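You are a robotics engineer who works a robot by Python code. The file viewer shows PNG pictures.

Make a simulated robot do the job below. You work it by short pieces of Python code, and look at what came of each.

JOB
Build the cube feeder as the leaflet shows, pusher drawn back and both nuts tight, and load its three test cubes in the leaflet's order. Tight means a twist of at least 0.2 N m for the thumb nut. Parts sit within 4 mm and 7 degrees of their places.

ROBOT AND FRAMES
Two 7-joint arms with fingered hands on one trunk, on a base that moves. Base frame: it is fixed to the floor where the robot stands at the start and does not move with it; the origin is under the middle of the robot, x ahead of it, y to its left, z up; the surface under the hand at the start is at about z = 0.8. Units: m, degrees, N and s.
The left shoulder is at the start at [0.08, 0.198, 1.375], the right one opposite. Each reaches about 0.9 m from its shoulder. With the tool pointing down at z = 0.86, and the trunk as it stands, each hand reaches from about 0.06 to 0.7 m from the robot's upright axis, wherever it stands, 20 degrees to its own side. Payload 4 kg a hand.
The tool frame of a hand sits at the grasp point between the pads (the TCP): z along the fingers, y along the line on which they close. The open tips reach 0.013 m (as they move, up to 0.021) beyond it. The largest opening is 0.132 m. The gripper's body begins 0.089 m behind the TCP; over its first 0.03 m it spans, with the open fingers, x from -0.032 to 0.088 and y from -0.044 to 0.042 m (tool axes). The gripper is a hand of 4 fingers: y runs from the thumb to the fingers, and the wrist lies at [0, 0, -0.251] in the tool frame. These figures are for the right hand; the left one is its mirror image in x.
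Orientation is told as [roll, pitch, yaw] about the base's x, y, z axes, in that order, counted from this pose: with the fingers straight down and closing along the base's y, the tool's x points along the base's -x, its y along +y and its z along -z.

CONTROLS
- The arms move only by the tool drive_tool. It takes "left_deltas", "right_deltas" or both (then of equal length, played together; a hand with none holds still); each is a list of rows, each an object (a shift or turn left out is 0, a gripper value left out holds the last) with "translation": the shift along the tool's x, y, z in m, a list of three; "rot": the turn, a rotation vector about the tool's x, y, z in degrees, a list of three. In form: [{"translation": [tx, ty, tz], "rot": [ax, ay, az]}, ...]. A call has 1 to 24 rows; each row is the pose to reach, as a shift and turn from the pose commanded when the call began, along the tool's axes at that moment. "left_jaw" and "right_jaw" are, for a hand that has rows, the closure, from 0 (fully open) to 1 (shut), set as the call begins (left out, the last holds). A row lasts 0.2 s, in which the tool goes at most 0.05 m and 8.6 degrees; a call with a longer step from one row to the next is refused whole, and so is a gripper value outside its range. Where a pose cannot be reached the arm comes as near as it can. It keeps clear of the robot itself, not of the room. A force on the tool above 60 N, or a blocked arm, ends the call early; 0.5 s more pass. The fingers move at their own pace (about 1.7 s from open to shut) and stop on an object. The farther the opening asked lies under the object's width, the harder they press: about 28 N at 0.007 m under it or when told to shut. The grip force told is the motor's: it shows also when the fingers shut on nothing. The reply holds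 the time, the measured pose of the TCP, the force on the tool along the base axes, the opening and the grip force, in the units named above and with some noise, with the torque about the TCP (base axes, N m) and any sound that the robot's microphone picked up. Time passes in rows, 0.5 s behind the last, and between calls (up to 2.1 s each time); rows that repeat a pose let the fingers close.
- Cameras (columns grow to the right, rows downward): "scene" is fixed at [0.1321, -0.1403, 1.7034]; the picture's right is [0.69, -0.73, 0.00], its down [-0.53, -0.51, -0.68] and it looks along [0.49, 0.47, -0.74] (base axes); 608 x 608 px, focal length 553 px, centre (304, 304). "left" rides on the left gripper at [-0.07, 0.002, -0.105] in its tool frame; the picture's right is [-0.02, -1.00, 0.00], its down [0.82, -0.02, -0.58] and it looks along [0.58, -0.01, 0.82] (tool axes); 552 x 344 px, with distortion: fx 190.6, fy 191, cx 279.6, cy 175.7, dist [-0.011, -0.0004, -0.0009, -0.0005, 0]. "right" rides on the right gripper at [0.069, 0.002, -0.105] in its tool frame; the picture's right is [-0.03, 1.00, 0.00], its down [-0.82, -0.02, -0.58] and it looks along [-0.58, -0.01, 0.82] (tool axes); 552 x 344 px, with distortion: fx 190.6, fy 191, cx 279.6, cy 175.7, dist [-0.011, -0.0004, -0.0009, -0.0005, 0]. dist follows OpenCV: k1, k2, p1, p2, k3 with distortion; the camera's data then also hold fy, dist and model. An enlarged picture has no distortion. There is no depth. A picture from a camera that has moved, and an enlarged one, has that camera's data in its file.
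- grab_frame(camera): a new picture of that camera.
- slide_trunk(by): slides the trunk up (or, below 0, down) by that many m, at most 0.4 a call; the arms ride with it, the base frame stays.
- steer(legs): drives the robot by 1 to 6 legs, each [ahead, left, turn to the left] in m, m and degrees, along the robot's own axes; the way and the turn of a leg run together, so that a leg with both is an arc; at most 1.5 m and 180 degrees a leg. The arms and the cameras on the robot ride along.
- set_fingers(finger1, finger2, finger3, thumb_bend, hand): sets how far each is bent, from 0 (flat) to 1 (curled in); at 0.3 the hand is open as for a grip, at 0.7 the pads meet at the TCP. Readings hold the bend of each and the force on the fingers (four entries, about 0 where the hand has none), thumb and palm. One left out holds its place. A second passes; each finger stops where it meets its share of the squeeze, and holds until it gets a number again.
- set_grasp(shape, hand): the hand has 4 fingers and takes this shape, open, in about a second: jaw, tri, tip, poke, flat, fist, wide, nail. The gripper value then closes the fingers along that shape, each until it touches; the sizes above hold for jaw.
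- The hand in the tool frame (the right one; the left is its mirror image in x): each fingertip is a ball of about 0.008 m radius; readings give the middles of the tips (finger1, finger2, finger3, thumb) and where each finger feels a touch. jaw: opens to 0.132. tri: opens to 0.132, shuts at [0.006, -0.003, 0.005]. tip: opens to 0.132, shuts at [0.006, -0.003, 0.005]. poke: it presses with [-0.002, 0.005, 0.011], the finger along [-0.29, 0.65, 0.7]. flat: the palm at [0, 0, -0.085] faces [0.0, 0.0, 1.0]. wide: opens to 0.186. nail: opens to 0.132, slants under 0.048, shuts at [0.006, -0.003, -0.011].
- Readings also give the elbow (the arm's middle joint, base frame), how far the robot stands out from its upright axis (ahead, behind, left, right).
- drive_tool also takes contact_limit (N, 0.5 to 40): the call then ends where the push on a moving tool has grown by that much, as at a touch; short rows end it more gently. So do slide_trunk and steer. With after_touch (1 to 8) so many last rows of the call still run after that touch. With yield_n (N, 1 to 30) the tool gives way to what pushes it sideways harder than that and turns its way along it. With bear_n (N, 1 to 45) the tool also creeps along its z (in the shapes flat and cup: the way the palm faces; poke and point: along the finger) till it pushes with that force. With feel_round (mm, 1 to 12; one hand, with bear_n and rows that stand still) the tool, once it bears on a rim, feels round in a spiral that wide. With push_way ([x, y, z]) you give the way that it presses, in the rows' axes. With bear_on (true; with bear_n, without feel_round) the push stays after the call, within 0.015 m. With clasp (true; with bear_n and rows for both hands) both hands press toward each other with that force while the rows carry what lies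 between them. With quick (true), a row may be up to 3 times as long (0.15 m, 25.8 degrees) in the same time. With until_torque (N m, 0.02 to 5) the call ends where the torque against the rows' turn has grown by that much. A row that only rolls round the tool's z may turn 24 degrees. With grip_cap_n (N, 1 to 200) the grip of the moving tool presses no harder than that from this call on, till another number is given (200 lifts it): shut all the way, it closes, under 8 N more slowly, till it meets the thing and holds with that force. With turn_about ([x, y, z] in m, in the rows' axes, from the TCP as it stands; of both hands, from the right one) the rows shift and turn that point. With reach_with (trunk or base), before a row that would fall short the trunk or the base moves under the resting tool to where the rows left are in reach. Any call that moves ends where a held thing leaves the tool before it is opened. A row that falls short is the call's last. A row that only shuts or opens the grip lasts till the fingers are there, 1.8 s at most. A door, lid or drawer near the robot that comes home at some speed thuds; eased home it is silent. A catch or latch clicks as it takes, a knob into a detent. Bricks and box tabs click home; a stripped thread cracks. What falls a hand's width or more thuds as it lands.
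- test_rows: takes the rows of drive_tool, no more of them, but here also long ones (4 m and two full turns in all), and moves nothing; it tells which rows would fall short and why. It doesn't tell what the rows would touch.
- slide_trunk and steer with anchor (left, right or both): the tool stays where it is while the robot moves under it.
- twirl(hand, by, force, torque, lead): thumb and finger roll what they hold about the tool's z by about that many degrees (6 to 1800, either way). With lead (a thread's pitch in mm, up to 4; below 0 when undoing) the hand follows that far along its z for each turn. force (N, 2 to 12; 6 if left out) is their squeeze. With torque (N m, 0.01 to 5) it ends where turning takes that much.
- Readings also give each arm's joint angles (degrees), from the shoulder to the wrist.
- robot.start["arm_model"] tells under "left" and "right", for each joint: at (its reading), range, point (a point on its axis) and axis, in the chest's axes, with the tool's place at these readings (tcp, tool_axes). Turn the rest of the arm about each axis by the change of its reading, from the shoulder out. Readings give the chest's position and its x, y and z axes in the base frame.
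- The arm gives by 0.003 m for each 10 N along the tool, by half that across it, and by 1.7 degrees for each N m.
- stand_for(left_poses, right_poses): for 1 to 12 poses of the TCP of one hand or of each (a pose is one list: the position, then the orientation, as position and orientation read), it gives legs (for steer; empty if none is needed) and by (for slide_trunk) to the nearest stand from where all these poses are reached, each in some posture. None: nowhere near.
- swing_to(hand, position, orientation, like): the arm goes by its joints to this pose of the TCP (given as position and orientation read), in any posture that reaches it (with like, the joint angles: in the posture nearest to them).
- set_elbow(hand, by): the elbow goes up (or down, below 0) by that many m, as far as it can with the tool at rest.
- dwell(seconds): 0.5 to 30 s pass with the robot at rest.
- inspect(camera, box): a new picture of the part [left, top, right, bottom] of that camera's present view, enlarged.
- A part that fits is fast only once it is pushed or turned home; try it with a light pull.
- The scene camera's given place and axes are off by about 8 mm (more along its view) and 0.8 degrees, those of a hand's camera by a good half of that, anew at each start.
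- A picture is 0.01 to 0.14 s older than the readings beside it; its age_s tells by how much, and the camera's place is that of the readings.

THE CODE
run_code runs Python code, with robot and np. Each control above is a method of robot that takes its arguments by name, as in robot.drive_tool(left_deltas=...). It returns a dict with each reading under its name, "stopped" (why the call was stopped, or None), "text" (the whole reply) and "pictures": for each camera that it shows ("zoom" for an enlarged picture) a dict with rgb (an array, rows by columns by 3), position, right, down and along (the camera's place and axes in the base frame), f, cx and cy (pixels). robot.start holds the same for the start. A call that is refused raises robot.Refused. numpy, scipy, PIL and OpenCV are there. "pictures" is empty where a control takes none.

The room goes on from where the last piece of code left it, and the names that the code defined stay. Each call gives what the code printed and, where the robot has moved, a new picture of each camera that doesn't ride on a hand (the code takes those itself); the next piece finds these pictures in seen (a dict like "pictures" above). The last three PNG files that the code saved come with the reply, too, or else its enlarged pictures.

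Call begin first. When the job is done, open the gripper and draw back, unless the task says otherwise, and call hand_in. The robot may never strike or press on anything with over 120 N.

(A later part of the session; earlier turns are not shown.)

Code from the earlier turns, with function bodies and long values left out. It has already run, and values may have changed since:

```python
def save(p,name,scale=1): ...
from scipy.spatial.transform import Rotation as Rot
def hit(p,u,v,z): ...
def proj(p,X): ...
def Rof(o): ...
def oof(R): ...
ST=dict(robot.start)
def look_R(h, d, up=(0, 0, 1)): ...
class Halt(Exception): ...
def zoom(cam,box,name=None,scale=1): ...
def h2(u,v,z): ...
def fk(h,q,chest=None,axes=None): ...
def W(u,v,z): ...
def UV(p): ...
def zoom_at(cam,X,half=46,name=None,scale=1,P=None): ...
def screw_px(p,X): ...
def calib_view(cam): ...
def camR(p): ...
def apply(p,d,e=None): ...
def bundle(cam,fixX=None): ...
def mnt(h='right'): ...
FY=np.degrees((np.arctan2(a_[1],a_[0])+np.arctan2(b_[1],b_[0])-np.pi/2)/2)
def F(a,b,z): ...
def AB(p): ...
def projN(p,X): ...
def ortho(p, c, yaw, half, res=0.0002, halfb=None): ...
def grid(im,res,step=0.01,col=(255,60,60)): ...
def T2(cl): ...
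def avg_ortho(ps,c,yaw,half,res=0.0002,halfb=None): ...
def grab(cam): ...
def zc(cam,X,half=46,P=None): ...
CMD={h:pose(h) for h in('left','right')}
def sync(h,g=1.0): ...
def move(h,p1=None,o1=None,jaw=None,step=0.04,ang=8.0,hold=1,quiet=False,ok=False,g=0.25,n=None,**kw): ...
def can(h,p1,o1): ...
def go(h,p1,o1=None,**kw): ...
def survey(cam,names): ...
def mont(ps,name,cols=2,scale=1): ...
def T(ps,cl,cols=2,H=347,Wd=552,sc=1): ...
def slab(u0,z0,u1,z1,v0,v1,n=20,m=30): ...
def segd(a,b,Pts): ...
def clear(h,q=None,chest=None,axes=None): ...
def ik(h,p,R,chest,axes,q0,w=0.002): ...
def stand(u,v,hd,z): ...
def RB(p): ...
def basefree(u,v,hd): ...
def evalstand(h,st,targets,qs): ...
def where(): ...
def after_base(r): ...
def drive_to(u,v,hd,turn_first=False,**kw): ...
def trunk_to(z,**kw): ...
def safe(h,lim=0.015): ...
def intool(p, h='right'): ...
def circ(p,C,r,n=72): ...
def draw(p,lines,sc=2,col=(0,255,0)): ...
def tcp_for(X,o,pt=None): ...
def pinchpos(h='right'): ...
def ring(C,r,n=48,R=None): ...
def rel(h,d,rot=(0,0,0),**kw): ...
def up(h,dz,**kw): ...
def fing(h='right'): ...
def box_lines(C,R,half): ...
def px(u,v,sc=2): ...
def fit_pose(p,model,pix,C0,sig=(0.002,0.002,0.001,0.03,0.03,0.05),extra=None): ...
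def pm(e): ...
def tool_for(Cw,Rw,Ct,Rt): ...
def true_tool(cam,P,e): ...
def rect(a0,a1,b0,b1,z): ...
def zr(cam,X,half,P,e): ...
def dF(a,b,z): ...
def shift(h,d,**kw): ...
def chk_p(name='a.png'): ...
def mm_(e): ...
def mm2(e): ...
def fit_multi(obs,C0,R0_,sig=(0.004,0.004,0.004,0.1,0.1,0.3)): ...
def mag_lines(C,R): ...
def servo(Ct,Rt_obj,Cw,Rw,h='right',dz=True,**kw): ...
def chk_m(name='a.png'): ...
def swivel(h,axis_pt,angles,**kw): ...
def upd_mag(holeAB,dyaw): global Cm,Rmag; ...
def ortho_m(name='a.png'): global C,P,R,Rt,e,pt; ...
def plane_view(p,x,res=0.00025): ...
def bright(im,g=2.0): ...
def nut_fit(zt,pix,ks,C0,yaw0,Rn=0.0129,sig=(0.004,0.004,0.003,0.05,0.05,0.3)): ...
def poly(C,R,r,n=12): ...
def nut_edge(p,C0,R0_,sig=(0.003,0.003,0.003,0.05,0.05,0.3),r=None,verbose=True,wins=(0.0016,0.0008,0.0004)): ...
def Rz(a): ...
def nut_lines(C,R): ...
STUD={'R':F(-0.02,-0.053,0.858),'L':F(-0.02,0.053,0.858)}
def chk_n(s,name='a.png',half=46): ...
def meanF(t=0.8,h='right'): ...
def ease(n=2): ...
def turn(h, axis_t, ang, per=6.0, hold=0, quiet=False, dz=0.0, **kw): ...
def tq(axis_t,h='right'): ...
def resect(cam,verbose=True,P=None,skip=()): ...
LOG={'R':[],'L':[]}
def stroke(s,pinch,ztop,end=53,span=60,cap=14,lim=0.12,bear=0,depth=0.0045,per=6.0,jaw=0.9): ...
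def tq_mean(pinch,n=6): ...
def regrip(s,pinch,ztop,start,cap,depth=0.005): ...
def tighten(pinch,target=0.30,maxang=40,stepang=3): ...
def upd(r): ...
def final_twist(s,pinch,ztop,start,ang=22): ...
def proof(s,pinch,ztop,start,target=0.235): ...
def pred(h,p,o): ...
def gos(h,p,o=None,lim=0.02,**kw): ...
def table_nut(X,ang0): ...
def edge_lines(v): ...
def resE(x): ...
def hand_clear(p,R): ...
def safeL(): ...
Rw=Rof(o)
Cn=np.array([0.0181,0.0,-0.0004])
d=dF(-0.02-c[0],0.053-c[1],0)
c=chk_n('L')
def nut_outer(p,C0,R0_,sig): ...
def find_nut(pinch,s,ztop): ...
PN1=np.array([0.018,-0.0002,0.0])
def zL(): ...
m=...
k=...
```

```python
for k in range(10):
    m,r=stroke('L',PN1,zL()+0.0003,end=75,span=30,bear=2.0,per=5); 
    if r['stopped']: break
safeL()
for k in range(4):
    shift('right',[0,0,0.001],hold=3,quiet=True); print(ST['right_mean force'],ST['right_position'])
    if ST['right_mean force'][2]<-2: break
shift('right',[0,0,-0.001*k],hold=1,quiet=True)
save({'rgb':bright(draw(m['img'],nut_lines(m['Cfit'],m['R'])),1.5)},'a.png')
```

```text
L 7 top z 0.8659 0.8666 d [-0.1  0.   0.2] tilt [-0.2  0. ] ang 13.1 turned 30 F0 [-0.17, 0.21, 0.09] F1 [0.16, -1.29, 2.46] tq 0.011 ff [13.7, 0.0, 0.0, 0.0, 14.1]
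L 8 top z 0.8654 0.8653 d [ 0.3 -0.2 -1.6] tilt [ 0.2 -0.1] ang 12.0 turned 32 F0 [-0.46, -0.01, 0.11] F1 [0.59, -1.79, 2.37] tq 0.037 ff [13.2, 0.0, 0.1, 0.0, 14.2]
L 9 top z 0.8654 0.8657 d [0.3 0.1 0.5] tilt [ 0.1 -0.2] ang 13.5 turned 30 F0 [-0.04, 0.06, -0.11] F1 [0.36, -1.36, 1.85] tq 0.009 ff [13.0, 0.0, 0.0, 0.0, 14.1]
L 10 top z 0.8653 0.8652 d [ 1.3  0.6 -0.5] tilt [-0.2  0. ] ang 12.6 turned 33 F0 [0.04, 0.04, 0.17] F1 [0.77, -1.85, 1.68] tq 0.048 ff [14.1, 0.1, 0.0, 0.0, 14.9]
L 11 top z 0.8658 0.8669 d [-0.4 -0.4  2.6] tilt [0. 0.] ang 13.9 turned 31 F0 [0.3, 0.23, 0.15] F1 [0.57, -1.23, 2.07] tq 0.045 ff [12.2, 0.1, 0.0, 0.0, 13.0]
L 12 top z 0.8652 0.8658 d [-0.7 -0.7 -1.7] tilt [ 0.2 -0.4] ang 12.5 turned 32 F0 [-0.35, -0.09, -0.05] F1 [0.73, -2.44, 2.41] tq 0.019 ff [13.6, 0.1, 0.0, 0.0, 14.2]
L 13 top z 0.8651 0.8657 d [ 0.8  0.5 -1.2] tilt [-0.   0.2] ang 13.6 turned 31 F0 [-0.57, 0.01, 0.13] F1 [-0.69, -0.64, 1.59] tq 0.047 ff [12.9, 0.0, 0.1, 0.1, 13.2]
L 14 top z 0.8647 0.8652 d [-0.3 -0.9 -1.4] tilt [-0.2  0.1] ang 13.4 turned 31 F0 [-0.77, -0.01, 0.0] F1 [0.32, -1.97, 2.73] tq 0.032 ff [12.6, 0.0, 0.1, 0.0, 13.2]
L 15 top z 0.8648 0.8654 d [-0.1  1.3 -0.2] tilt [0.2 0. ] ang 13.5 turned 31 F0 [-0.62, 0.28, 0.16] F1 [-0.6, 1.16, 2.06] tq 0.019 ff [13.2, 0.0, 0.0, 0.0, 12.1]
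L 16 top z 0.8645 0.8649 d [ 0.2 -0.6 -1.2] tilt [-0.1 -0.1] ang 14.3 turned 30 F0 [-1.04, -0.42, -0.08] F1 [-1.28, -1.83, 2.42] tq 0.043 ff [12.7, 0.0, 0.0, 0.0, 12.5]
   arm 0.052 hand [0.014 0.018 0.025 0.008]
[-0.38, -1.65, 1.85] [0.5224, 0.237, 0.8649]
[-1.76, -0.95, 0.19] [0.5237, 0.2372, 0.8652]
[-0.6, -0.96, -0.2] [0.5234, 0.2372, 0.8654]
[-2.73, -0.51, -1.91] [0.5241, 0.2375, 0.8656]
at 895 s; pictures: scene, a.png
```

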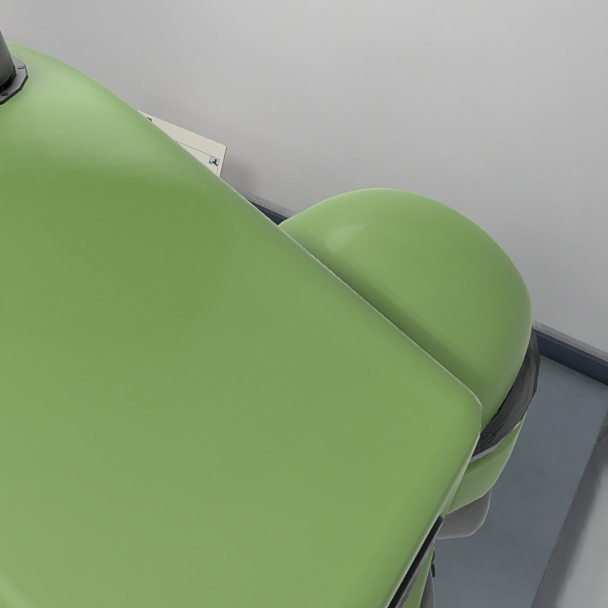

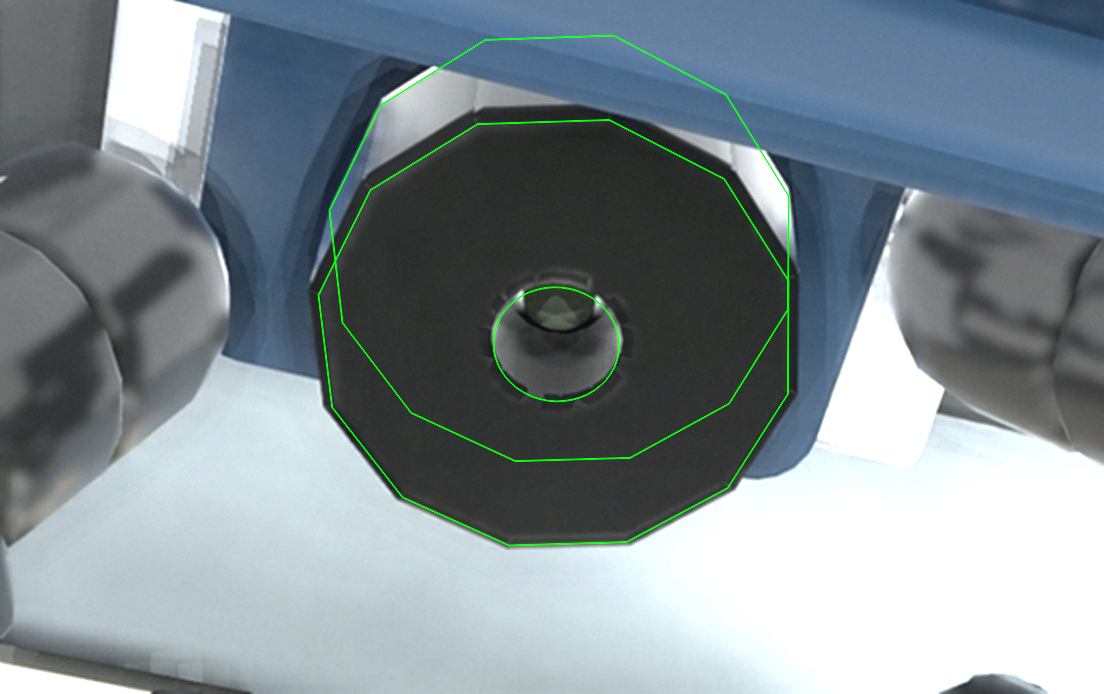

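```python
shift('right',[0,0,0.0015],hold=1,quiet=True)
def zL(): return max(0.8660-sum(t for _,t in LOG['L'])/360*0.001,0.8614)
for k in range(18):
    m,r=stroke('L',PN1,zL(),end=75,span=30,bear=0,per=5); 
    if r['stopped'] or tq(PN1)>0.12: break
safeL()
save({'rgb':bright(draw(m['img'],nut_lines(m['Cfit'],m['R'])),1.5)},'a.png')
```

```text
L 17 top z 0.8647 0.8646 d [-0.1  0.2  0.4] tilt [-0.1  0.1] ang 12.8 turned 29 F0 [-0.44, -0.25, -0.2] F1 [-1.28, -0.62, 0.49] tq 0.006 ff [13.0, 0.0, 0.1, 0.1, 11.9]
L 18 top z 0.8649 0.8659 d [-0.3  0.9  1.6] tilt [-0.1  0.1] ang 11.6 turned 33 F0 [-0.77, -0.43, -0.11] F1 [-1.16, 1.31, 0.37] tq 0.017 ff [12.9, 0.1, 0.0, 0.0, 11.8]
L 19 top z 0.8647 0.8662 d [-0.6 -0.3  0.3] tilt [ 0.1 -0. ] ang 13.2 turned 31 F0 [0.19, 0.25, 0.08] F1 [1.16, -0.98, -0.5] tq 0.028 ff [13.0, 0.0, 0.1, 0.0, 14.3]
L 20 top z 0.8644 0.8651 d [ 0.7  0.8 -0.9] tilt [-0.1  0.1] ang 13.4 turned 31 F0 [0.24, 0.13, 0.05] F1 [2.76, -0.61, 0.34] tq 0.023 ff [11.8, 0.0, 0.0, 0.0, 14.6]
L 21 top z 0.8641 0.8653 d [ 0.8 -0.6 -0.1] tilt [-0.1 -0.4] ang 13.6 turned 31 F0 [-0.15, -0.1, 0.25] F1 [-1.2, 1.56, -0.09] tq 0.006 ff [13.0, 0.0, 0.0, 0.1, 12.0]
L 22 top z 0.8644 0.8646 d [ 0.6 -0.3 -0.3] tilt [0.1 0. ] ang 13.1 turned 32 F0 [-0.88, 0.1, -0.09] F1 [-2.34, 1.76, 0.19] tq 0.056 ff [13.9, 0.0, 0.0, 0.1, 11.4]
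L 23 top z 0.864 0.8647 d [-1.3 -0.4  0. ] tilt [0.1 0.2] ang 13.3 turned 31 F0 [-0.28, -0.56, 0.0] F1 [-0.31, -2.81, 1.29] tq 0.035 ff [13.2, 0.0, 0.0, 0.1, 13.0]
L 24 top z 0.8643 0.8657 d [-0.7 -0.4 -0.8] tilt [-0. -0.] ang 13.2 turned 32 F0 [-0.46, -0.33, 0.18] F1 [-0.71, -2.22, 0.1] tq 0.025 ff [12.4, 0.0, 0.0, 0.0, 11.5]
L 25 top z 0.8639 0.8644 d [ 1.   0.4 -0.5] tilt [ 0.  -0.2] ang 14.1 turned 30 F0 [-0.53, -0.03, 0.01] F1 [-1.24, -0.91, -0.02] tq 0.014 ff [12.7, 0.0, 0.0, 0.0, 11.3]
L 26 top z 0.8639 0.8644 d [-0.1  1.1  0.2] tilt [ 0.  -0.1] ang 13.6 turned 31 F0 [-0.47, -0.18, -0.35] F1 [-1.41, -0.6, 0.11] tq 0.023 ff [13.1, 0.1, 0.1, 0.1, 12.2]
L 27 top z 0.8644 0.8647 d [-0.3 -0.1 -1.1] tilt [-0.1  0. ] ang 14.3 turned 30 F0 [-1.01, -0.24, 0.02] F1 [0.46, -1.29, -0.31] tq 0.031 ff [12.5, 0.0, 0.0, 0.0, 13.2]
L 28 top z 0.8635 0.8647 d [0.7 0.  0.3] tilt [-0.1 -0.1] ang 12.9 turned 31 F0 [-0.63, -0.18, -0.33] F1 [-1.45, -0.45, 0.35] tq 0.032 ff [13.1, 0.0, 0.0, 0.1, 12.2]
L 29 top z 0.8635 0.8643 d [ 0.  -0.1 -0.6] tilt [0.3 0. ] ang 13.4 turned 30 F0 [-0.06, 0.16, -0.13] F1 [1.16, -0.01, -0.27] tq 0.08 ff [11.3, 0.1, 0.0, 0.0, 12.8]
L 30 top z 0.8637 0.8642 d [-0.9 -1.2 -1.1] tilt [0.2 0. ] ang 12.3 turned 33 F0 [-0.93, -0.05, -0.03] F1 [-1.92, -1.33, 0.14] tq 0.035 ff [13.0, 0.0, 0.1, 0.1, 11.5]
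L 31 top z 0.8635 0.8637 d [ 0.4  0.9 -0.1] tilt [-0.1  0.1] ang 14.2 turned 30 F0 [-0.44, -0.16, 0.32] F1 [1.1, -0.57, 1.16] tq 0.002 ff [12.7, 0.1, 0.0, 0.0, 13.8]
L 32 top z 0.8638 0.864 d [-0.4  0.1  0.1] tilt [0.2 0.2] ang 12.9 turned 30 F0 [-0.4, -0.15, -0.1] F1 [0.81, -2.15, 0.2] tq 0.016 ff [12.3, 0.1, 0.0, 0.0, 13.6]
L 33 top z 0.8633 0.864 d [ 0.1  0.3 -0.7] tilt [0.1 0.1] ang 12.2 turned 30 F0 [-0.5, -0.7, 0.01] F1 [-1.11, -0.56, 0.69] tq 0.027 ff [12.8, 0.0, 0.1, 0.1, 12.1]
L 34 top z 0.8632 0.8639 d [ 0.2  0.4 -1. ] tilt [0.2 0.2] ang 11.3 turned 33 F0 [-0.11, -0.01, 0.21] F1 [0.43, -0.95, 1.24] tq 0.073 ff [13.0, 0.0, 0.0, 0.1, 13.3]
   arm 0.051 hand [0.014 0.018 0.025 0.007]
at 1010 s; pictures: scene, a.png
```

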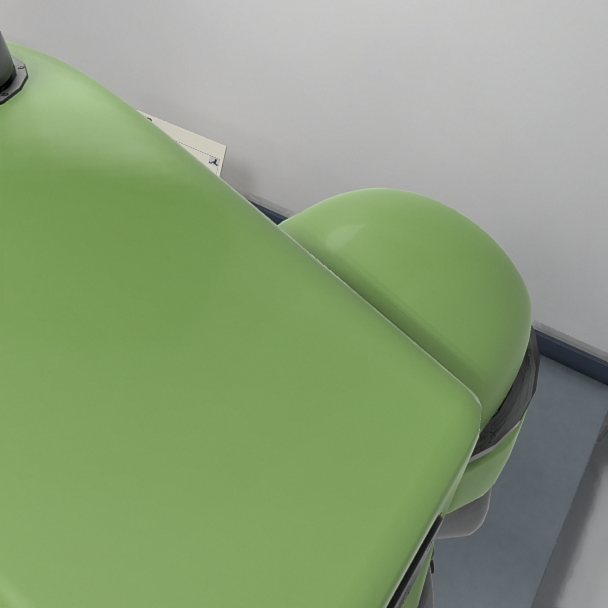

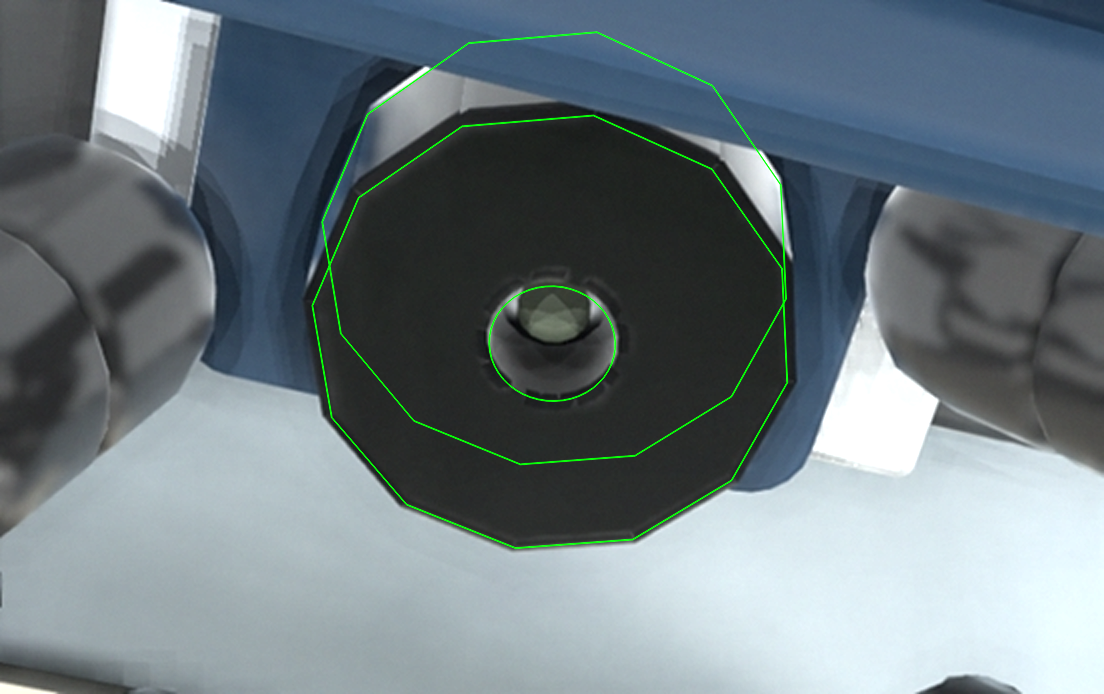

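```python
for k in range(20):
    m,r=stroke('L',PN1,zL(),end=75,span=30,bear=0,per=5); 
    if r['stopped'] or tq(PN1)>0.12: break
safeL()
save({'rgb':bright(draw(m['img'],nut_lines(m['Cfit'],m['R'])),1.5)},'a.png')
```

```text
L 35 top z 0.863 0.8638 d [-0.1 -0.6  1.6] tilt [-0.1 -0. ] ang 13.8 turned 30 F0 [-2.04, -0.33, -1.2] F1 [0.29, -1.33, 2.23] tq 0.026 ff [12.3, 0.0, 0.0, 0.1, 12.2]
L 36 top z 0.8635 0.8645 d [-0.2  0.4 -0.5] tilt [ 0.2 -0.1] ang 11.4 turned 33 F0 [0.3, -0.04, 0.0] F1 [0.35, -0.24, 1.69] tq 0.031 ff [11.9, 0.1, 0.1, 0.0, 12.3]
L 37 top z 0.8633 0.864 d [-0.2 -0.5 -0.9] tilt [-0.  0.] ang 13.9 turned 30 F0 [-0.05, -0.09, 0.23] F1 [1.2, -0.97, 0.52] tq 0.039 ff [12.8, 0.1, 0.0, 0.1, 14.3]
L 38 top z 0.8633 0.8636 d [-0.3  0.8 -1.3] tilt [ 0. -0.] ang 12.8 turned 31 F0 [0.11, 0.13, 0.1] F1 [1.7, -0.79, -0.1] tq 0.028 ff [12.9, 0.0, 0.0, 0.0, 15.0]
L 39 top z 0.8628 0.8633 d [ 1.3 -0.2  0.6] tilt [-0.1  0.2] ang 13.3 turned 31 F0 [-0.12, 0.57, -0.01] F1 [-1.2, 1.31, 0.3] tq 0.023 ff [13.5, 0.0, 0.0, 0.1, 12.2]
L 40 top z 0.8628 0.8636 d [-0.5  0.4  0. ] tilt [-0.1 -0.1] ang 12.5 turned 33 F0 [0.09, 0.02, 0.03] F1 [1.48, -0.27, 0.82] tq 0.001 ff [13.0, 0.0, 0.0, 0.1, 15.0]
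L 41 top z 0.8628 0.8636 d [ 0.3 -0.4 -0.3] tilt [0.1 0.1] ang 14.4 turned 30 F0 [-0.19, -0.19, 0.04] F1 [-0.01, -0.25, 1.56] tq 0.028 ff [13.2, 0.0, 0.0, 0.0, 13.3]
L 42 top z 0.8628 0.8639 d [-0.9  0.1 -1. ] tilt [-0.1  0. ] ang 13.2 turned 32 F0 [-0.58, -0.45, -0.18] F1 [-0.84, 0.18, 0.38] tq 0.006 ff [12.5, 0.0, 0.0, 0.1, 12.1]
L 43 top z 0.8623 0.8627 d [ 0.7 -0.4 -0.9] tilt [-0.2 -0.2] ang 12.9 turned 31 F0 [-0.61, -0.38, 0.15] F1 [-0.87, -2.57, 1.61] tq -0.007 ff [13.0, 0.1, 0.0, 0.0, 12.5]
L 44 top z 0.8626 0.8632 d [ 0.3 -0.6 -0.2] tilt [ 0.3 -0.3] ang 12.9 turned 31 F0 [-0.48, -0.36, 0.12] F1 [0.24, -0.67, 0.12] tq 0.032 ff [12.8, 0.0, 0.1, 0.1, 12.7]
L 45 top z 0.8624 0.8629 d [-0.3 -0.3 -0.5] tilt [ 0.1 -0. ] ang 12.9 turned 29 F0 [-0.51, 0.13, -0.03] F1 [-1.07, -0.55, 0.43] tq 0.003 ff [13.1, 0.0, 0.0, 0.0, 12.6]
right t 1092.7 stop stopped in row 3 (right hand): the held thing left the tool; the commanded pose is now the measured one pos [0.5141, 0.2369, 0.8619] ori [0.5, -0.2, 110.7] F [-1.0, 3.7, -0.1] M [0.02, 0.11, -0.13] w 0.0226 g 13.8
    right joints allow a turn about the tool's z of: [190.0, -160.0] | stopped in row 3 (right hand): the held thing left the tool; the commanded pose is now the measured one
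L 46 top z 0.8622 0.8631 d [0.1 0.1 0. ] tilt [ 0. -0.] ang 11.4 turned 6 F0 [-0.61, 0.02, 0.13] F1 [-0.61, 0.02, 0.13] tq -0.137 ff [11.7, 0.1, 0.0, 0.1, 10.1]
   arm 0.055 hand [0.02  0.009 0.012 0.011]
at 1093 s; pictures: scene, a.png
```

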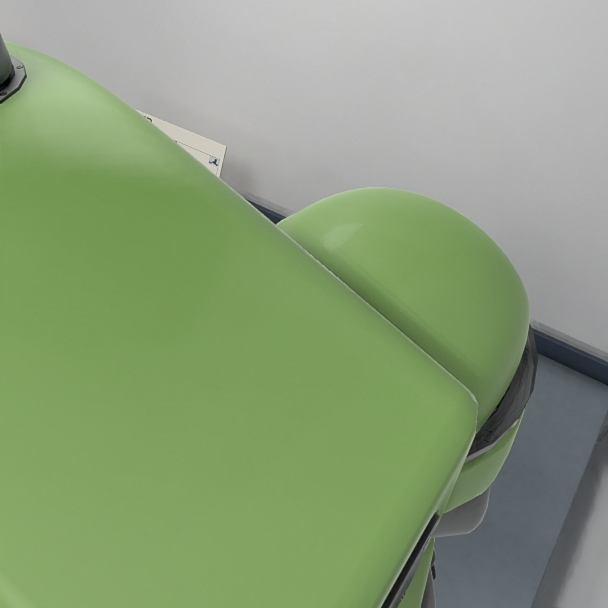

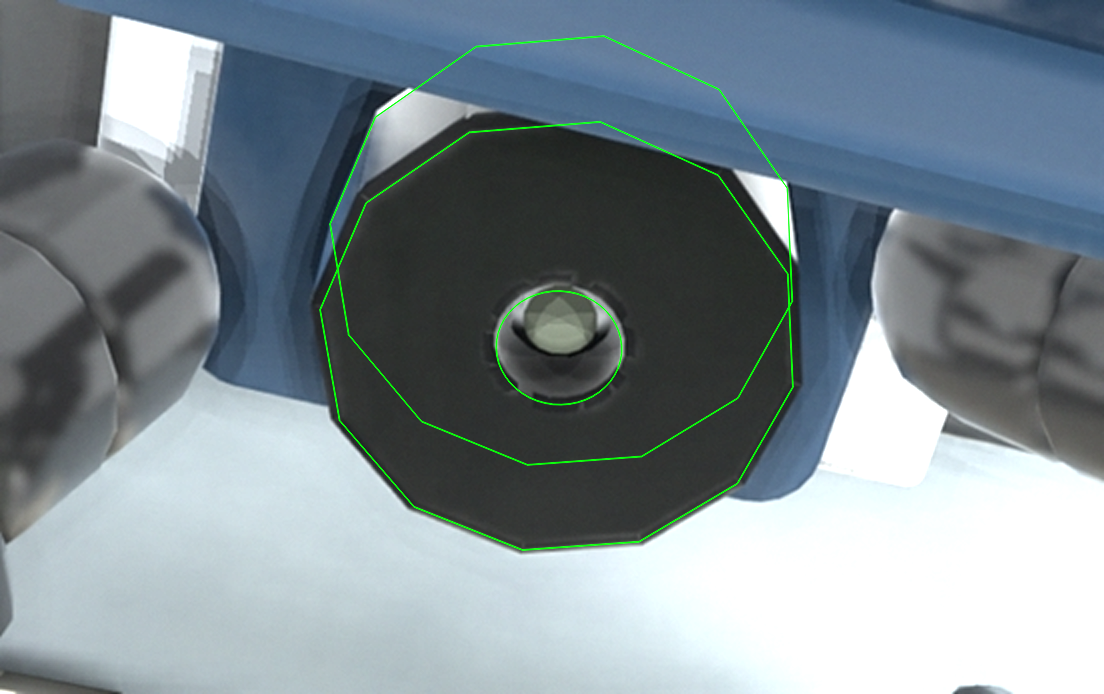

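```python
print(r['text']); fing(); print(tq_mean(PN1,3))
z1=intool(zoom('right',[230,115,322,172]))
move('right',jaw=0.73,hold=4,g=0); fing()
m=find_nut(PN1,'L',0.8618); print({k:v for k,v in m.items() if k not in('img','R')},(m['yaw']-m['ang'])%30)
mont([bright(draw(z1,[]),1.5),bright(draw(m['img'],nut_lines(m['Cfit'],m['R'])),1.5)],'a.png',cols=1); save(grab('right'),'b.png',2)
```

```text
clock: 1092.7
left_position: [0.1834, 0.7217, 0.9388]
left_orientation: [-0.3, 0.2, 38.4]
left_contact_force: [0.2, -0.1, -0.5]
left_moment: [0.02, 0.0, 0.01]
left_width: 0.132
left_grip_force: 0.1
left_shape: jaw
left_bend: [0.3, 0.3, 0.3, 0.3]
left_finger forces: [0.0, 0.0, 0.1, 0.0, 0.0, 0.1]
left_fingertips: [[-0.0179, 0.0743, 0.0053], [0.0181, 0.0738, 0.005], [0.0177, -0.0741, 0.005], [-0.0172, -0.0742, 0.0048]]
left_joint angles: [87.4, -21.7, 63.3, 61.9, 47.5, -130.6, 80.2]
left_elbow: [0.2131, 0.4179, 1.1541]
right_position: [0.5141, 0.2369, 0.8619]
right_orientation: [0.5, -0.2, 110.7]
right_contact_force: [-1.0, 3.7, -0.1]
right_moment: [0.02, 0.11, -0.13]
right_width: 0.0226
right_grip_force: 13.8
right_shape: tip
right_bend: [0.62, 0.72, 0.72, 0.63]
right_finger forces: [11.7, 0.1, 0.0, 0.1, 10.1, 0.1]
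right_fingertips: [[0.017, 0.0209, 0.0048], [-0.0174, 0.0053, 0.0], [-0.0179, -0.0066, 0.0005], [0.0191, -0.0179, 0.0036]]
right_touch: [[0.023, 0.0206, 0.0139], -, -, [0.0181, -0.0116, 0.0037]]
right_joint angles: [-41.7, -9.5, 29.8, 78.6, 137.8, 123.1, -13.3]
right_elbow: [0.3185, 0.0005, 1.1027]
right joints allow a turn about the tool's z of: [190.0, -160.0]
trunk travel left (down, up): [-0.822, 0.018]
robot x, y, heading: [0.1715, 0.1335, 8.4]
stands out: [0.421, 0.275, 0.664, 0.294]
chest position: [0.1701, 0.1369, 1.4115]
chest axes: [[0.9895, 0.1445, -0.0006], [-0.1445, 0.9895, -0.0018], [0.0003, 0.0019, 1.0]]
stopped in row 3 (right hand): the held thing left the tool; the commanded pose is now the measured one
   fingers [11.7, 0.1, 0.0, 0.1, 10.1, 0.1] [0.62, 0.72, 0.72, 0.63] [[0.017, 0.0209, 0.0048], [-0.0174, 0.0053, 0.0], [-0.0179, -0.0066, 0.0005], [0.0191, -0.0179, 0.0036]] w 0.0226 g 13.8
(np.float64(-0.148131042157808), np.float64(0.006852382342877014), array([-1.8633,  2.4633, -0.0367]))
right t 1098.7 stop None pos [0.5142, 0.2368, 0.8603] ori [0.3, -0.1, 111.0] F [1.0, 0.5, 0.0] M [-0.04, 0.0, 0.02] w 0.0362 g 0.0
    right joints allow a turn about the tool's z of: [190.0, -160.0]
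   fingers [0.1, 0.0, 0.0, 0.0, 0.0, 0.0] [0.59, 0.59, 0.59, 0.59] [[0.0176, 0.0263, 0.0048], [-0.0183, 0.0239, 0.0051], [-0.0178, -0.0254, 0.0046], [0.0188, -0.0262, 0.0058]] w 0.0362 g 0.0
{'C': array([ 0.0179, -0.0004,  0.0002]), 'Cfit': array([ 0.0187, -0.0004, -0.0014]), 'z': np.float64(0.8624945743427961), 'zfit': np.float64(0.8633809520651142), 'ang': np.float64(9.165228398035463), 'med': np.float64(0.24273925125816814), 'n': np.int64(57), 'yaw': np.float64(102.30688936384847), 'tilt': array([ 0.2923, -0.1208])} 3.141660965813003
at 1099 s; pictures: scene, a.png, b.png
```

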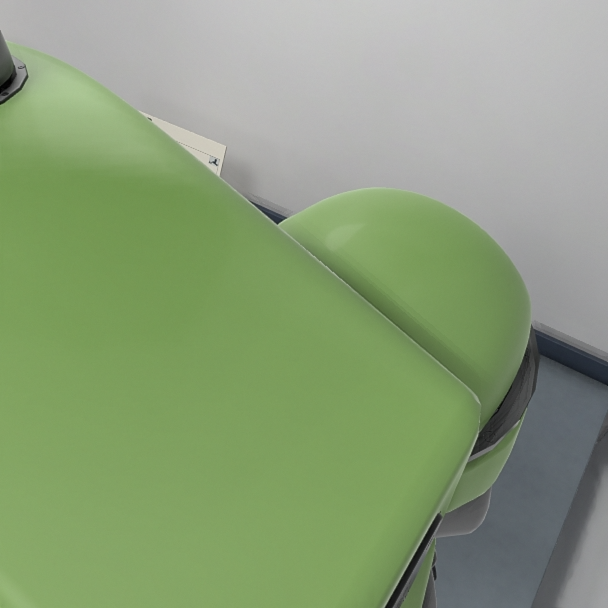

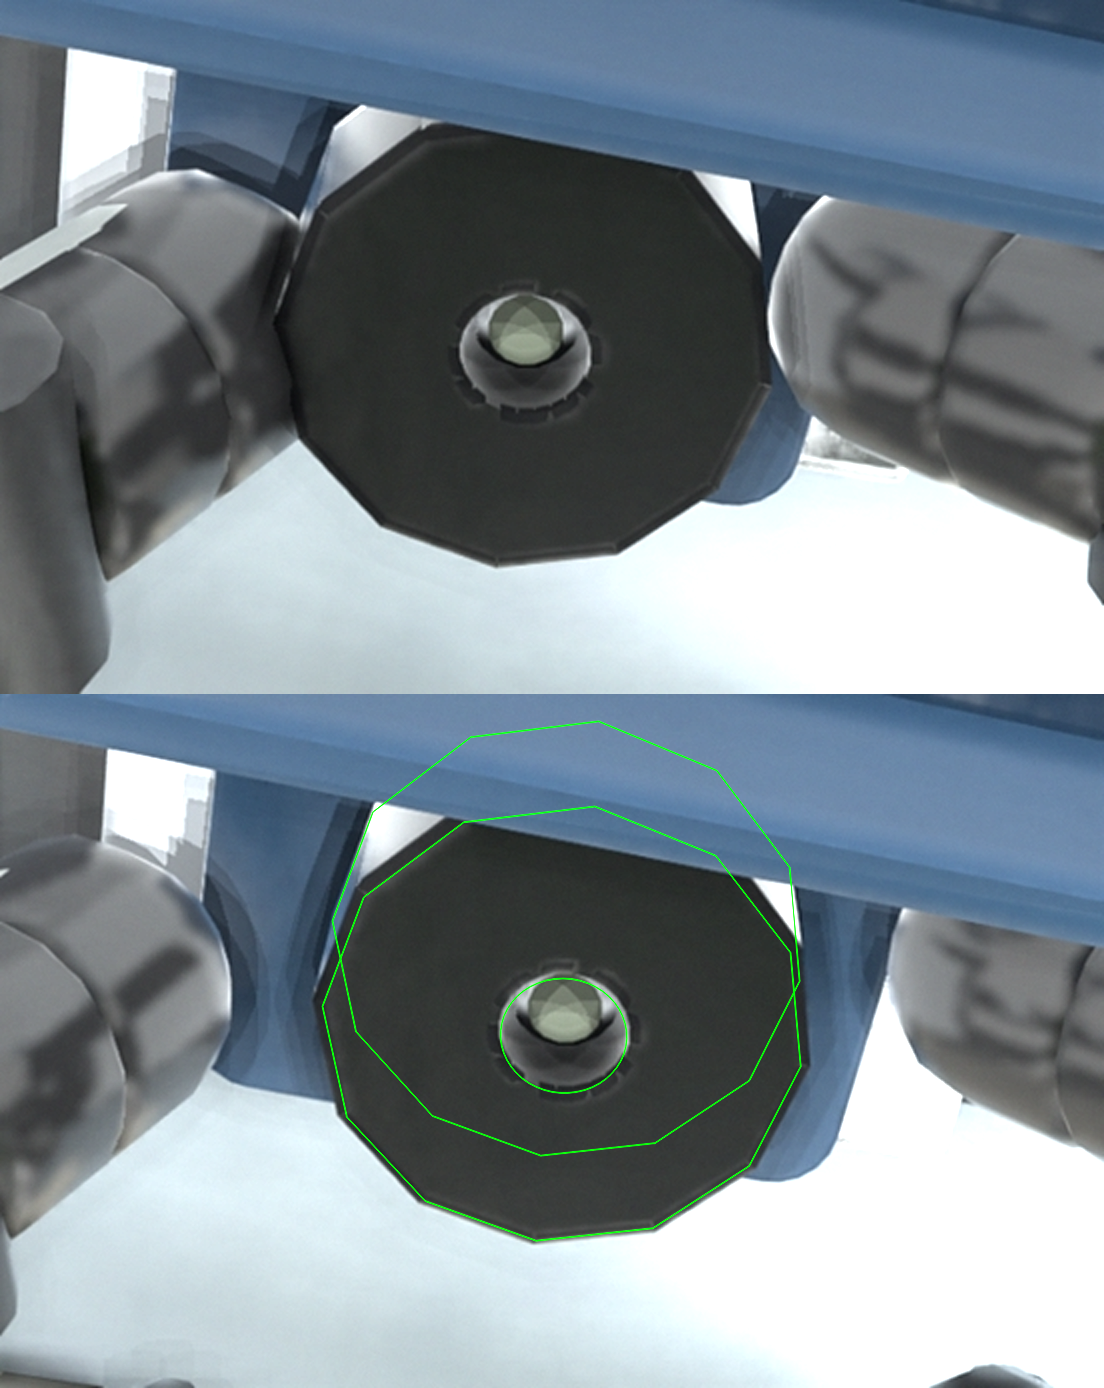

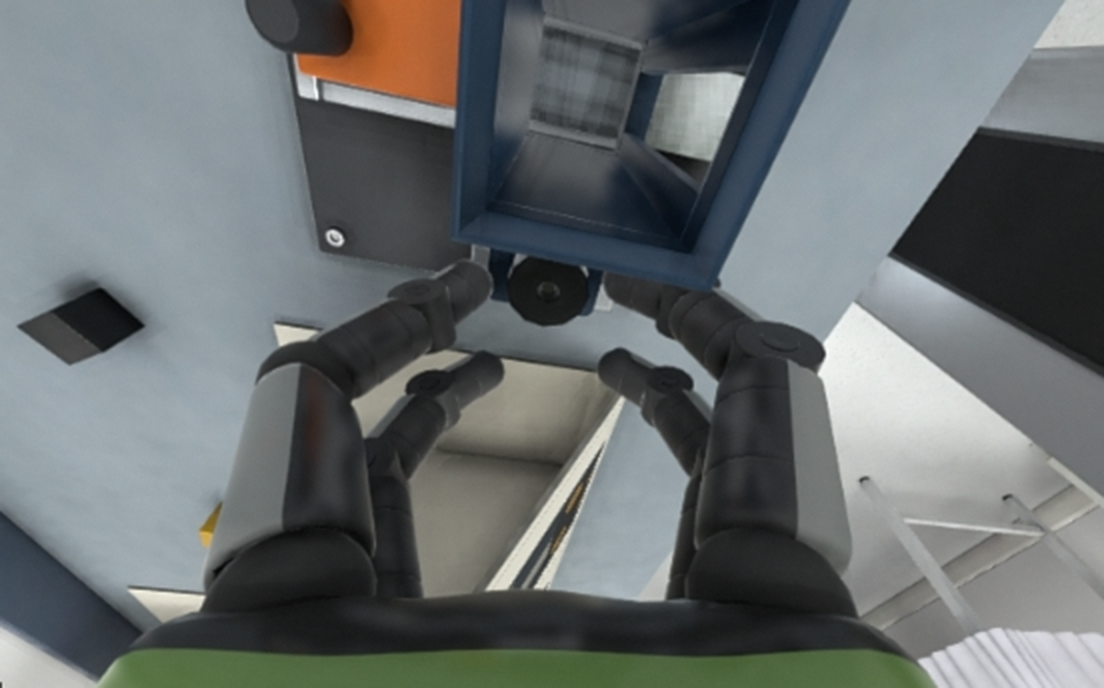

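```python
shift('right',[0,0,0.003],hold=3,quiet=True); print(ST['right_position'])
for k in range(8):
    m,r=stroke('L',PN1,0.8625,end=75,span=30,bear=0,per=5,depth=0.0035); print('     z',ST['right_position'][2],ST.get('right_touch'))
    if r['stopped'] or tq(PN1)>0.12: break
safeL()
save({'rgb':bright(draw(m['img'],nut_lines(m['Cfit'],m['R'])),1.5)},'a.png')
```

```text
[0.514, 0.237, 0.8652]
L 47 top z 0.8626 0.8637 d [ 0.4 -0.2  1.9] tilt [ 0.4 -0. ] ang 12.8 turned 33 F0 [-0.09, -0.26, 0.06] F1 [-1.3, -1.99, 0.38] tq 0.046 ff [13.3, 0.0, 0.0, 0.0, 12.7]
     z 0.8626 [[0.0177, 0.0123, 0.0055], None, None, [0.0179, -0.0125, 0.0043]]
L 48 top z 0.862 0.8636 d [0.4 0.1 0.1] tilt [-0. -0.] ang 13.7 turned 30 F0 [-0.31, -0.05, 0.11] F1 [-0.66, 1.07, 0.84] tq 0.048 ff [13.9, 0.0, 0.0, 0.0, 13.5]
     z 0.8633 [[0.0184, 0.0133, 0.0047], None, None, [0.0184, -0.0114, 0.0057]]
right t 1118.7 stop stopped in row 6 (right hand): the torque grew by the amount asked; the commanded pose is now the measured one pos [0.5189, 0.2376, 0.8627] ori [-0.2, 0.2, 98.5] F [0.4, -0.2, 0.1] M [0.05, -0.04, 0.13] w 0.0206 g 13.8
    right joints allow a turn about the tool's z of: [170.0, -180.0] | stopped in row 6 (right hand): the torque grew by the amount asked; the commanded pose is now the measured one
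L 49 top z 0.8621 0.8629 d [-0.1 -0.2 -1.3] tilt [ 0.1 -0.2] ang 8.4 turned 22 F0 [-0.54, -0.02, -0.07] F1 [-0.54, -0.02, -0.07] tq 0.123 ff [12.5, 0.1, 0.1, 0.0, 12.4]
     z 0.8627 [[0.0184, 0.0136, 0.0049], None, None, [0.0182, -0.0121, 0.0039]]
   arm 0.056 hand [0.023 0.017 0.02  0.009]
at 1119 s; pictures: scene, a.png
```

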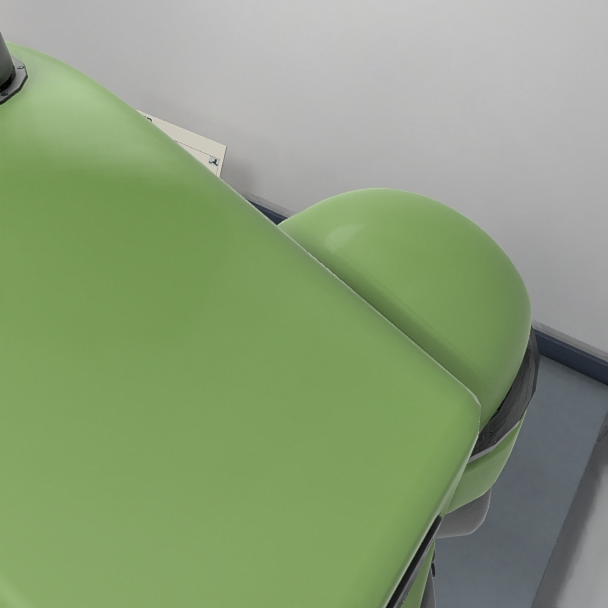

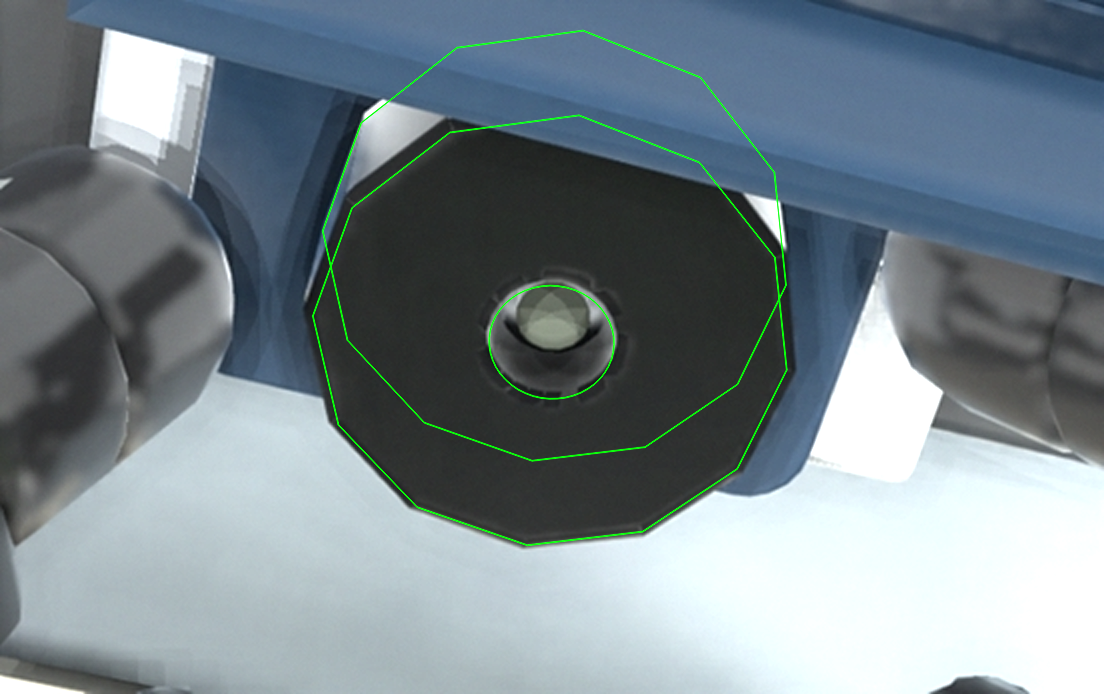

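```python
def regripL(cap=28):
    move('right',jaw=0.73,hold=3,g=0,quiet=True); sync('right')
    yaw=oof(CMD['right'][1])[2]-FY
    if abs(yaw-95)>2: turn('right',PN1,yaw-95,per=6,quiet=True,hold=3)
    m=find_nut(PN1,'L',0.8622); base=(m['yaw']-m['ang'])%30
    cands=[y for y in np.arange(82,108.1,1.0)]
    ys=min(cands,key=lambda y:abs(((y-base)%30)-17)*1.0+max(0,92-y)*0.4)
    turn('right',PN1,m['yaw']-ys,per=6,quiet=True,hold=3)
    want=np.array([PN1[0],PN1[1],0.0003])
    for it in range(2):
        m=find_nut(PN1,'L',0.8622); d=m['C']-want
        if np.linalg.norm(d[:2])>0.006 or abs(d[2])>0.006 or m['med']>0.8: raise Halt('nut?')
        d[2]=0.5*d[2]+0.5*(ST['right_position'][2]-0.8625)
        p,R=CMD['right']; Rtrue=Rof([m['tilt'][0],m['tilt'][1],m['yaw']+FY]); Rwant=Rof([0.4*m['tilt'][0],0.4*m['tilt'][1],m['yaw']+FY]); R2=R@(Rtrue.T@Rwant)
        move('right',p+R@(want+d*0.7)-R2@want,R2,hold=3,g=0,quiet=True)
    print('  regrip yaw',round(m['yaw'],1),'ang',round(m['ang'],1),'nut angle',round((m['yaw']-m['ang'])%30,1),'d',(d*1e3).round(1),'z',ST['right_position'][2],'top',round(m['z'],4))
    move('right',jaw=1.0,grip_cap_n=cap,hold=4,g=0,quiet=True); upd(robot.dwell(seconds=1.0)); print('  ',ST['right_finger forces'],ST.get('right_touch'))
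    return m
def twistL(steps,target):
    m=regripL(); y=m['yaw']; best=0
    for st in steps:
        st=min(st,y-71)
        if st<1: break
        r=turn('right',PN1,st,per=3,quiet=True); y-=st; t,sd,f=tq_mean(PN1,2); print('   to',round(y),'tq',round(t,3),'F',f.round(1),ST['right_finger forces'][:5])
        if t>target or r['stopped'] or np.linalg.norm(f[:2])>6 or t<best-0.06: break
        best=max(best,t)
    turn('right',PN1,-min(6,max(t,0)*30),per=3,quiet=True)
    return max(best,t)
for k in range(2):
    t=twistL([9,7,7],0.27); safeL()
    if t>0.27: break
```

```text
regrip yaw 95.8 ang 15.6 nut angle 20.3 d [-1.2 -0.2  0.6] z 0.8628 top 0.8629
   [24.7, 0.0, 0.0, 0.1, 25.4, 0.0] [[0.0175, 0.014, 0.0044], None, None, [0.0188, -0.011, 0.0048]]
   to 87 tq 0.159 F [ 2.1 -0.7 -0.2] [24.3, 0.0, 0.0, 0.1, 26.6]
   to 80 tq 0.156 F [ 2.4 -1.2 -0.1] [24.8, 0.0, 0.0, 0.1, 27.2]
   to 73 tq 0.176 F [ 2.4 -2.9  0.2] [25.2, 0.0, 0.1, 0.0, 27.5]
   arm 0.052 hand [0.016 0.019 0.025 0.009]
  regrip yaw 107.9 ang 13.7 nut angle 4.2 d [ 0.2 -0.2 -0.2] z 0.8626 top 0.8625
   [24.9, 0.2, 0.0, 0.0, 25.4, 0.0] [[0.0183, 0.0132, 0.0033], None, None, [0.0184, -0.0114, 0.0056]]
   to 99 tq 0.187 F [ 1.1 -2.7  0.1] [26.5, 0.0, 0.0, 0.0, 26.0]
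   to 92 tq 0.235 F [ 0.4 -3.   0.2] [25.9, 0.1, 0.0, 0.0, 25.8]
   to 85 tq 0.237 F [-1.  -3.   0.1] [27.8, 0.0, 0.0, 0.0, 26.3]
   arm 0.055 hand [0.023 0.017 0.02  0.009]
at 1150 s; pictures: scene, 1876_zoom.png, 1877_zoom.png, 1878_zoom.png
```

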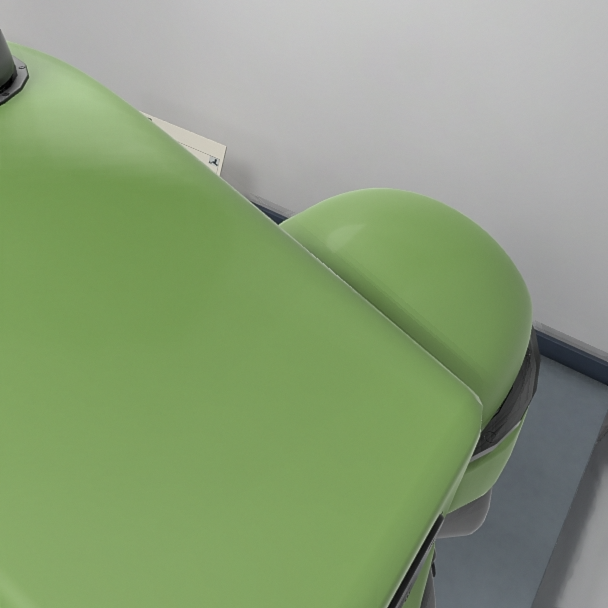

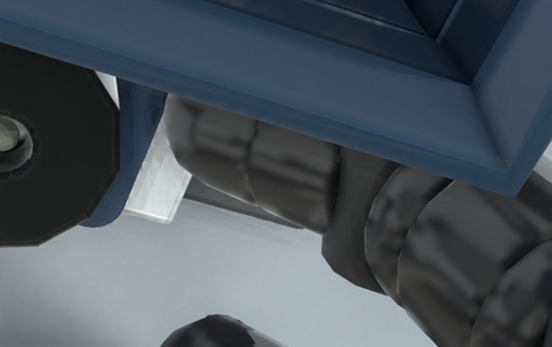

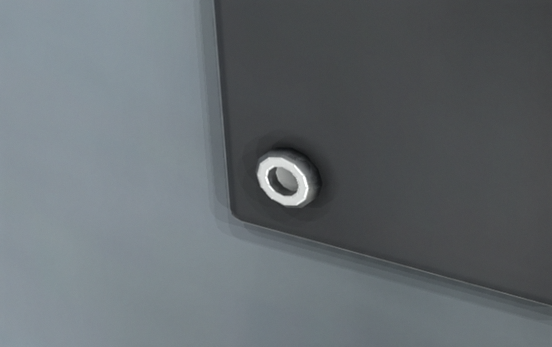

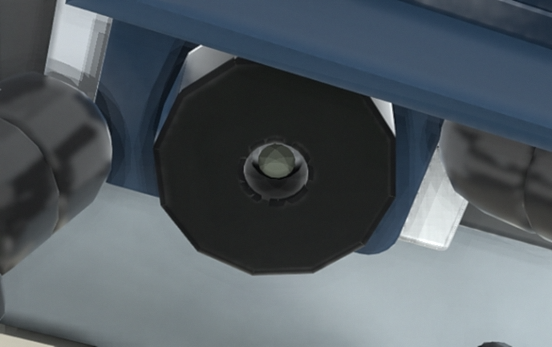

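```python
for k in range(2):
    t=twistL([12,7,5],0.285); safeL()
    if t>0.275: break
move('right',jaw=0.73,hold=4,g=0,quiet=True)
m=find_nut(PN1,'L',0.8622); print('nut angle',(m['yaw']-m['ang'])%30,m['z'],m['C'])
save({'rgb':bright(draw(m['img'],nut_lines(m['Cfit'],m['R'])),1.5)},'a.png')
```

```text
regrip yaw 97.1 ang 17.7 nut angle 19.5 d [-0.3  0.7 -0.5] z 0.863 top 0.8626
   [24.5, 0.1, 0.0, 0.0, 25.2, 0.0] [[0.0183, 0.0132, 0.0037], None, None, [0.0173, -0.0125, 0.0041]]
   to 85 tq 0.246 F [ 0.8 -3.2 -0. ] [26.0, 0.0, 0.0, 0.1, 26.2]
   to 78 tq 0.227 F [ 0.4 -1.1  0.1] [26.7, 0.0, 0.0, 0.1, 27.1]
   to 73 tq 0.284 F [ 1.2 -1.8  0.3] [26.4, 0.0, 0.0, 0.0, 27.8]
   arm 0.053 hand [0.017 0.019 0.024 0.009]
nut angle 6.969642732919326 0.8618639421186591 [ 0.0183 -0.0004  0.0004]
at 1168 s; pictures: scene, a.png
```

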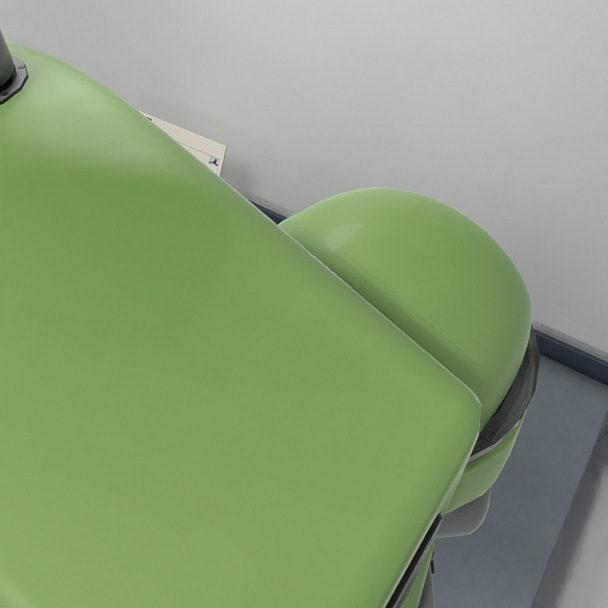

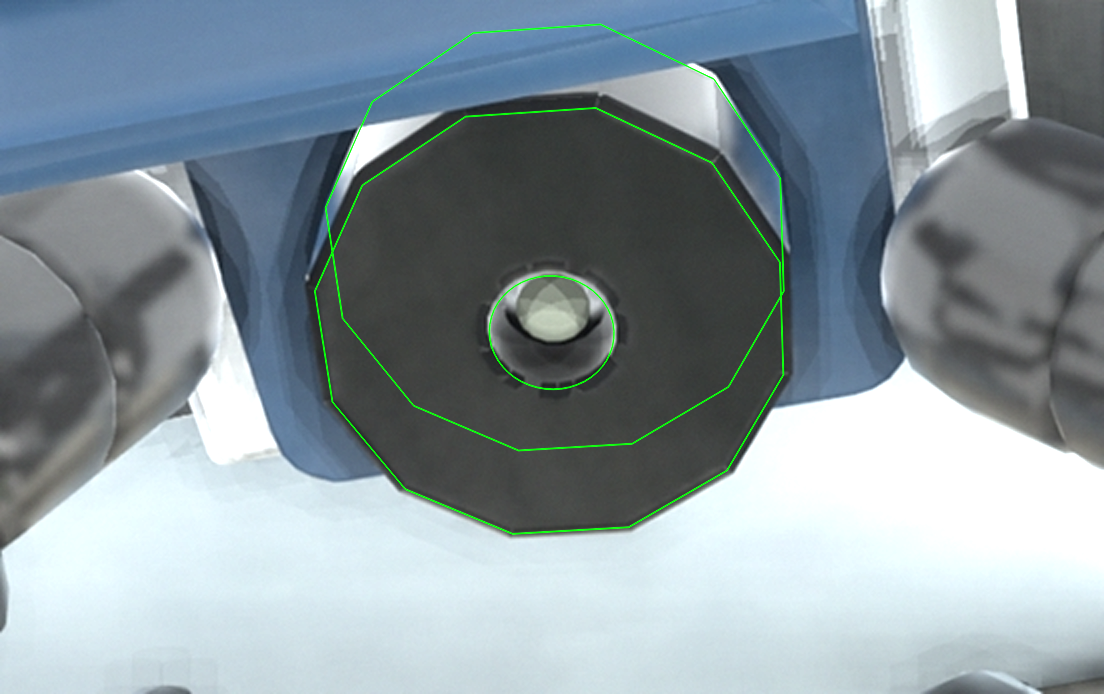

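```python
t=twistL([12,5],0.30); safeL()
m0=regripL(); a0=(m0['yaw']-m0['ang'])%30; tot=0
for st in(6,2,1.5,1.5):
    turn('right',PN1,st,per=2,quiet=True); tot+=st; t,sd,f=tq_mean(PN1,4); print('  +',tot,round(t,3),round(sd,3),f.round(1))
    if t>0.235: break
turn('right',PN1,-6,per=3,quiet=True)
move('right',jaw=0.73,hold=4,g=0,quiet=True)
m=find_nut(PN1,'L',0.8622); a1=(m['yaw']-m['ang'])%30; print('nut turned by',round((a0-a1+5)%30-5,1),'zero',tq_mean(PN1,5))
save({'rgb':bright(draw(m['img'],nut_lines(m['Cfit'],m['R'])),1.5)},'a.png')
```

```text
regrip yaw 84.3 ang 17.1 nut angle 7.2 d [-0.6 -0.3  0.2] z 0.8624 top 0.8615
   [12.5, 0.1, 0.1, 0.1, 12.1, 0.1] [[0.0188, 0.0138, 0.0051], None, None, [0.0181, -0.0136, 0.0041]]
   to 72 tq 0.253 F [-1.6 -2.1 -0.3] [26.3, 0.0, 0.1, 0.0, 24.9]
   to 71 tq 0.266 F [-2.1 -2.2  0.1] [27.0, 0.0, 0.0, 0.0, 25.2]
   arm 0.051 hand [0.015 0.018 0.025 0.008]
  regrip yaw 84.1 ang 18.8 nut angle 5.3 d [ 0.6 -0.3  0. ] z 0.8632 top 0.8622
   [24.1, 0.0, 0.0, 0.0, 24.0, 0.0] [[0.0189, 0.0132, 0.0036], None, None, [0.0182, -0.0121, 0.0037]]
  + 6 0.136 0.021 [-1.   0.7 -0.1]
  + 8 0.196 0.029 [-0.2  0.3  0.1]
  + 9.5 0.219 0.012 [-0.8  0.8  0.1]
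  + 11.0 0.28 0.024 [-0.7  0.9 -0.1]
nut turned by -0.0 zero (np.float64(0.004054924299344315), np.float64(0.01780439506820514), array([-0.006, -0.108,  0.034]))
at 1206 s; pictures: scene, a.png
```

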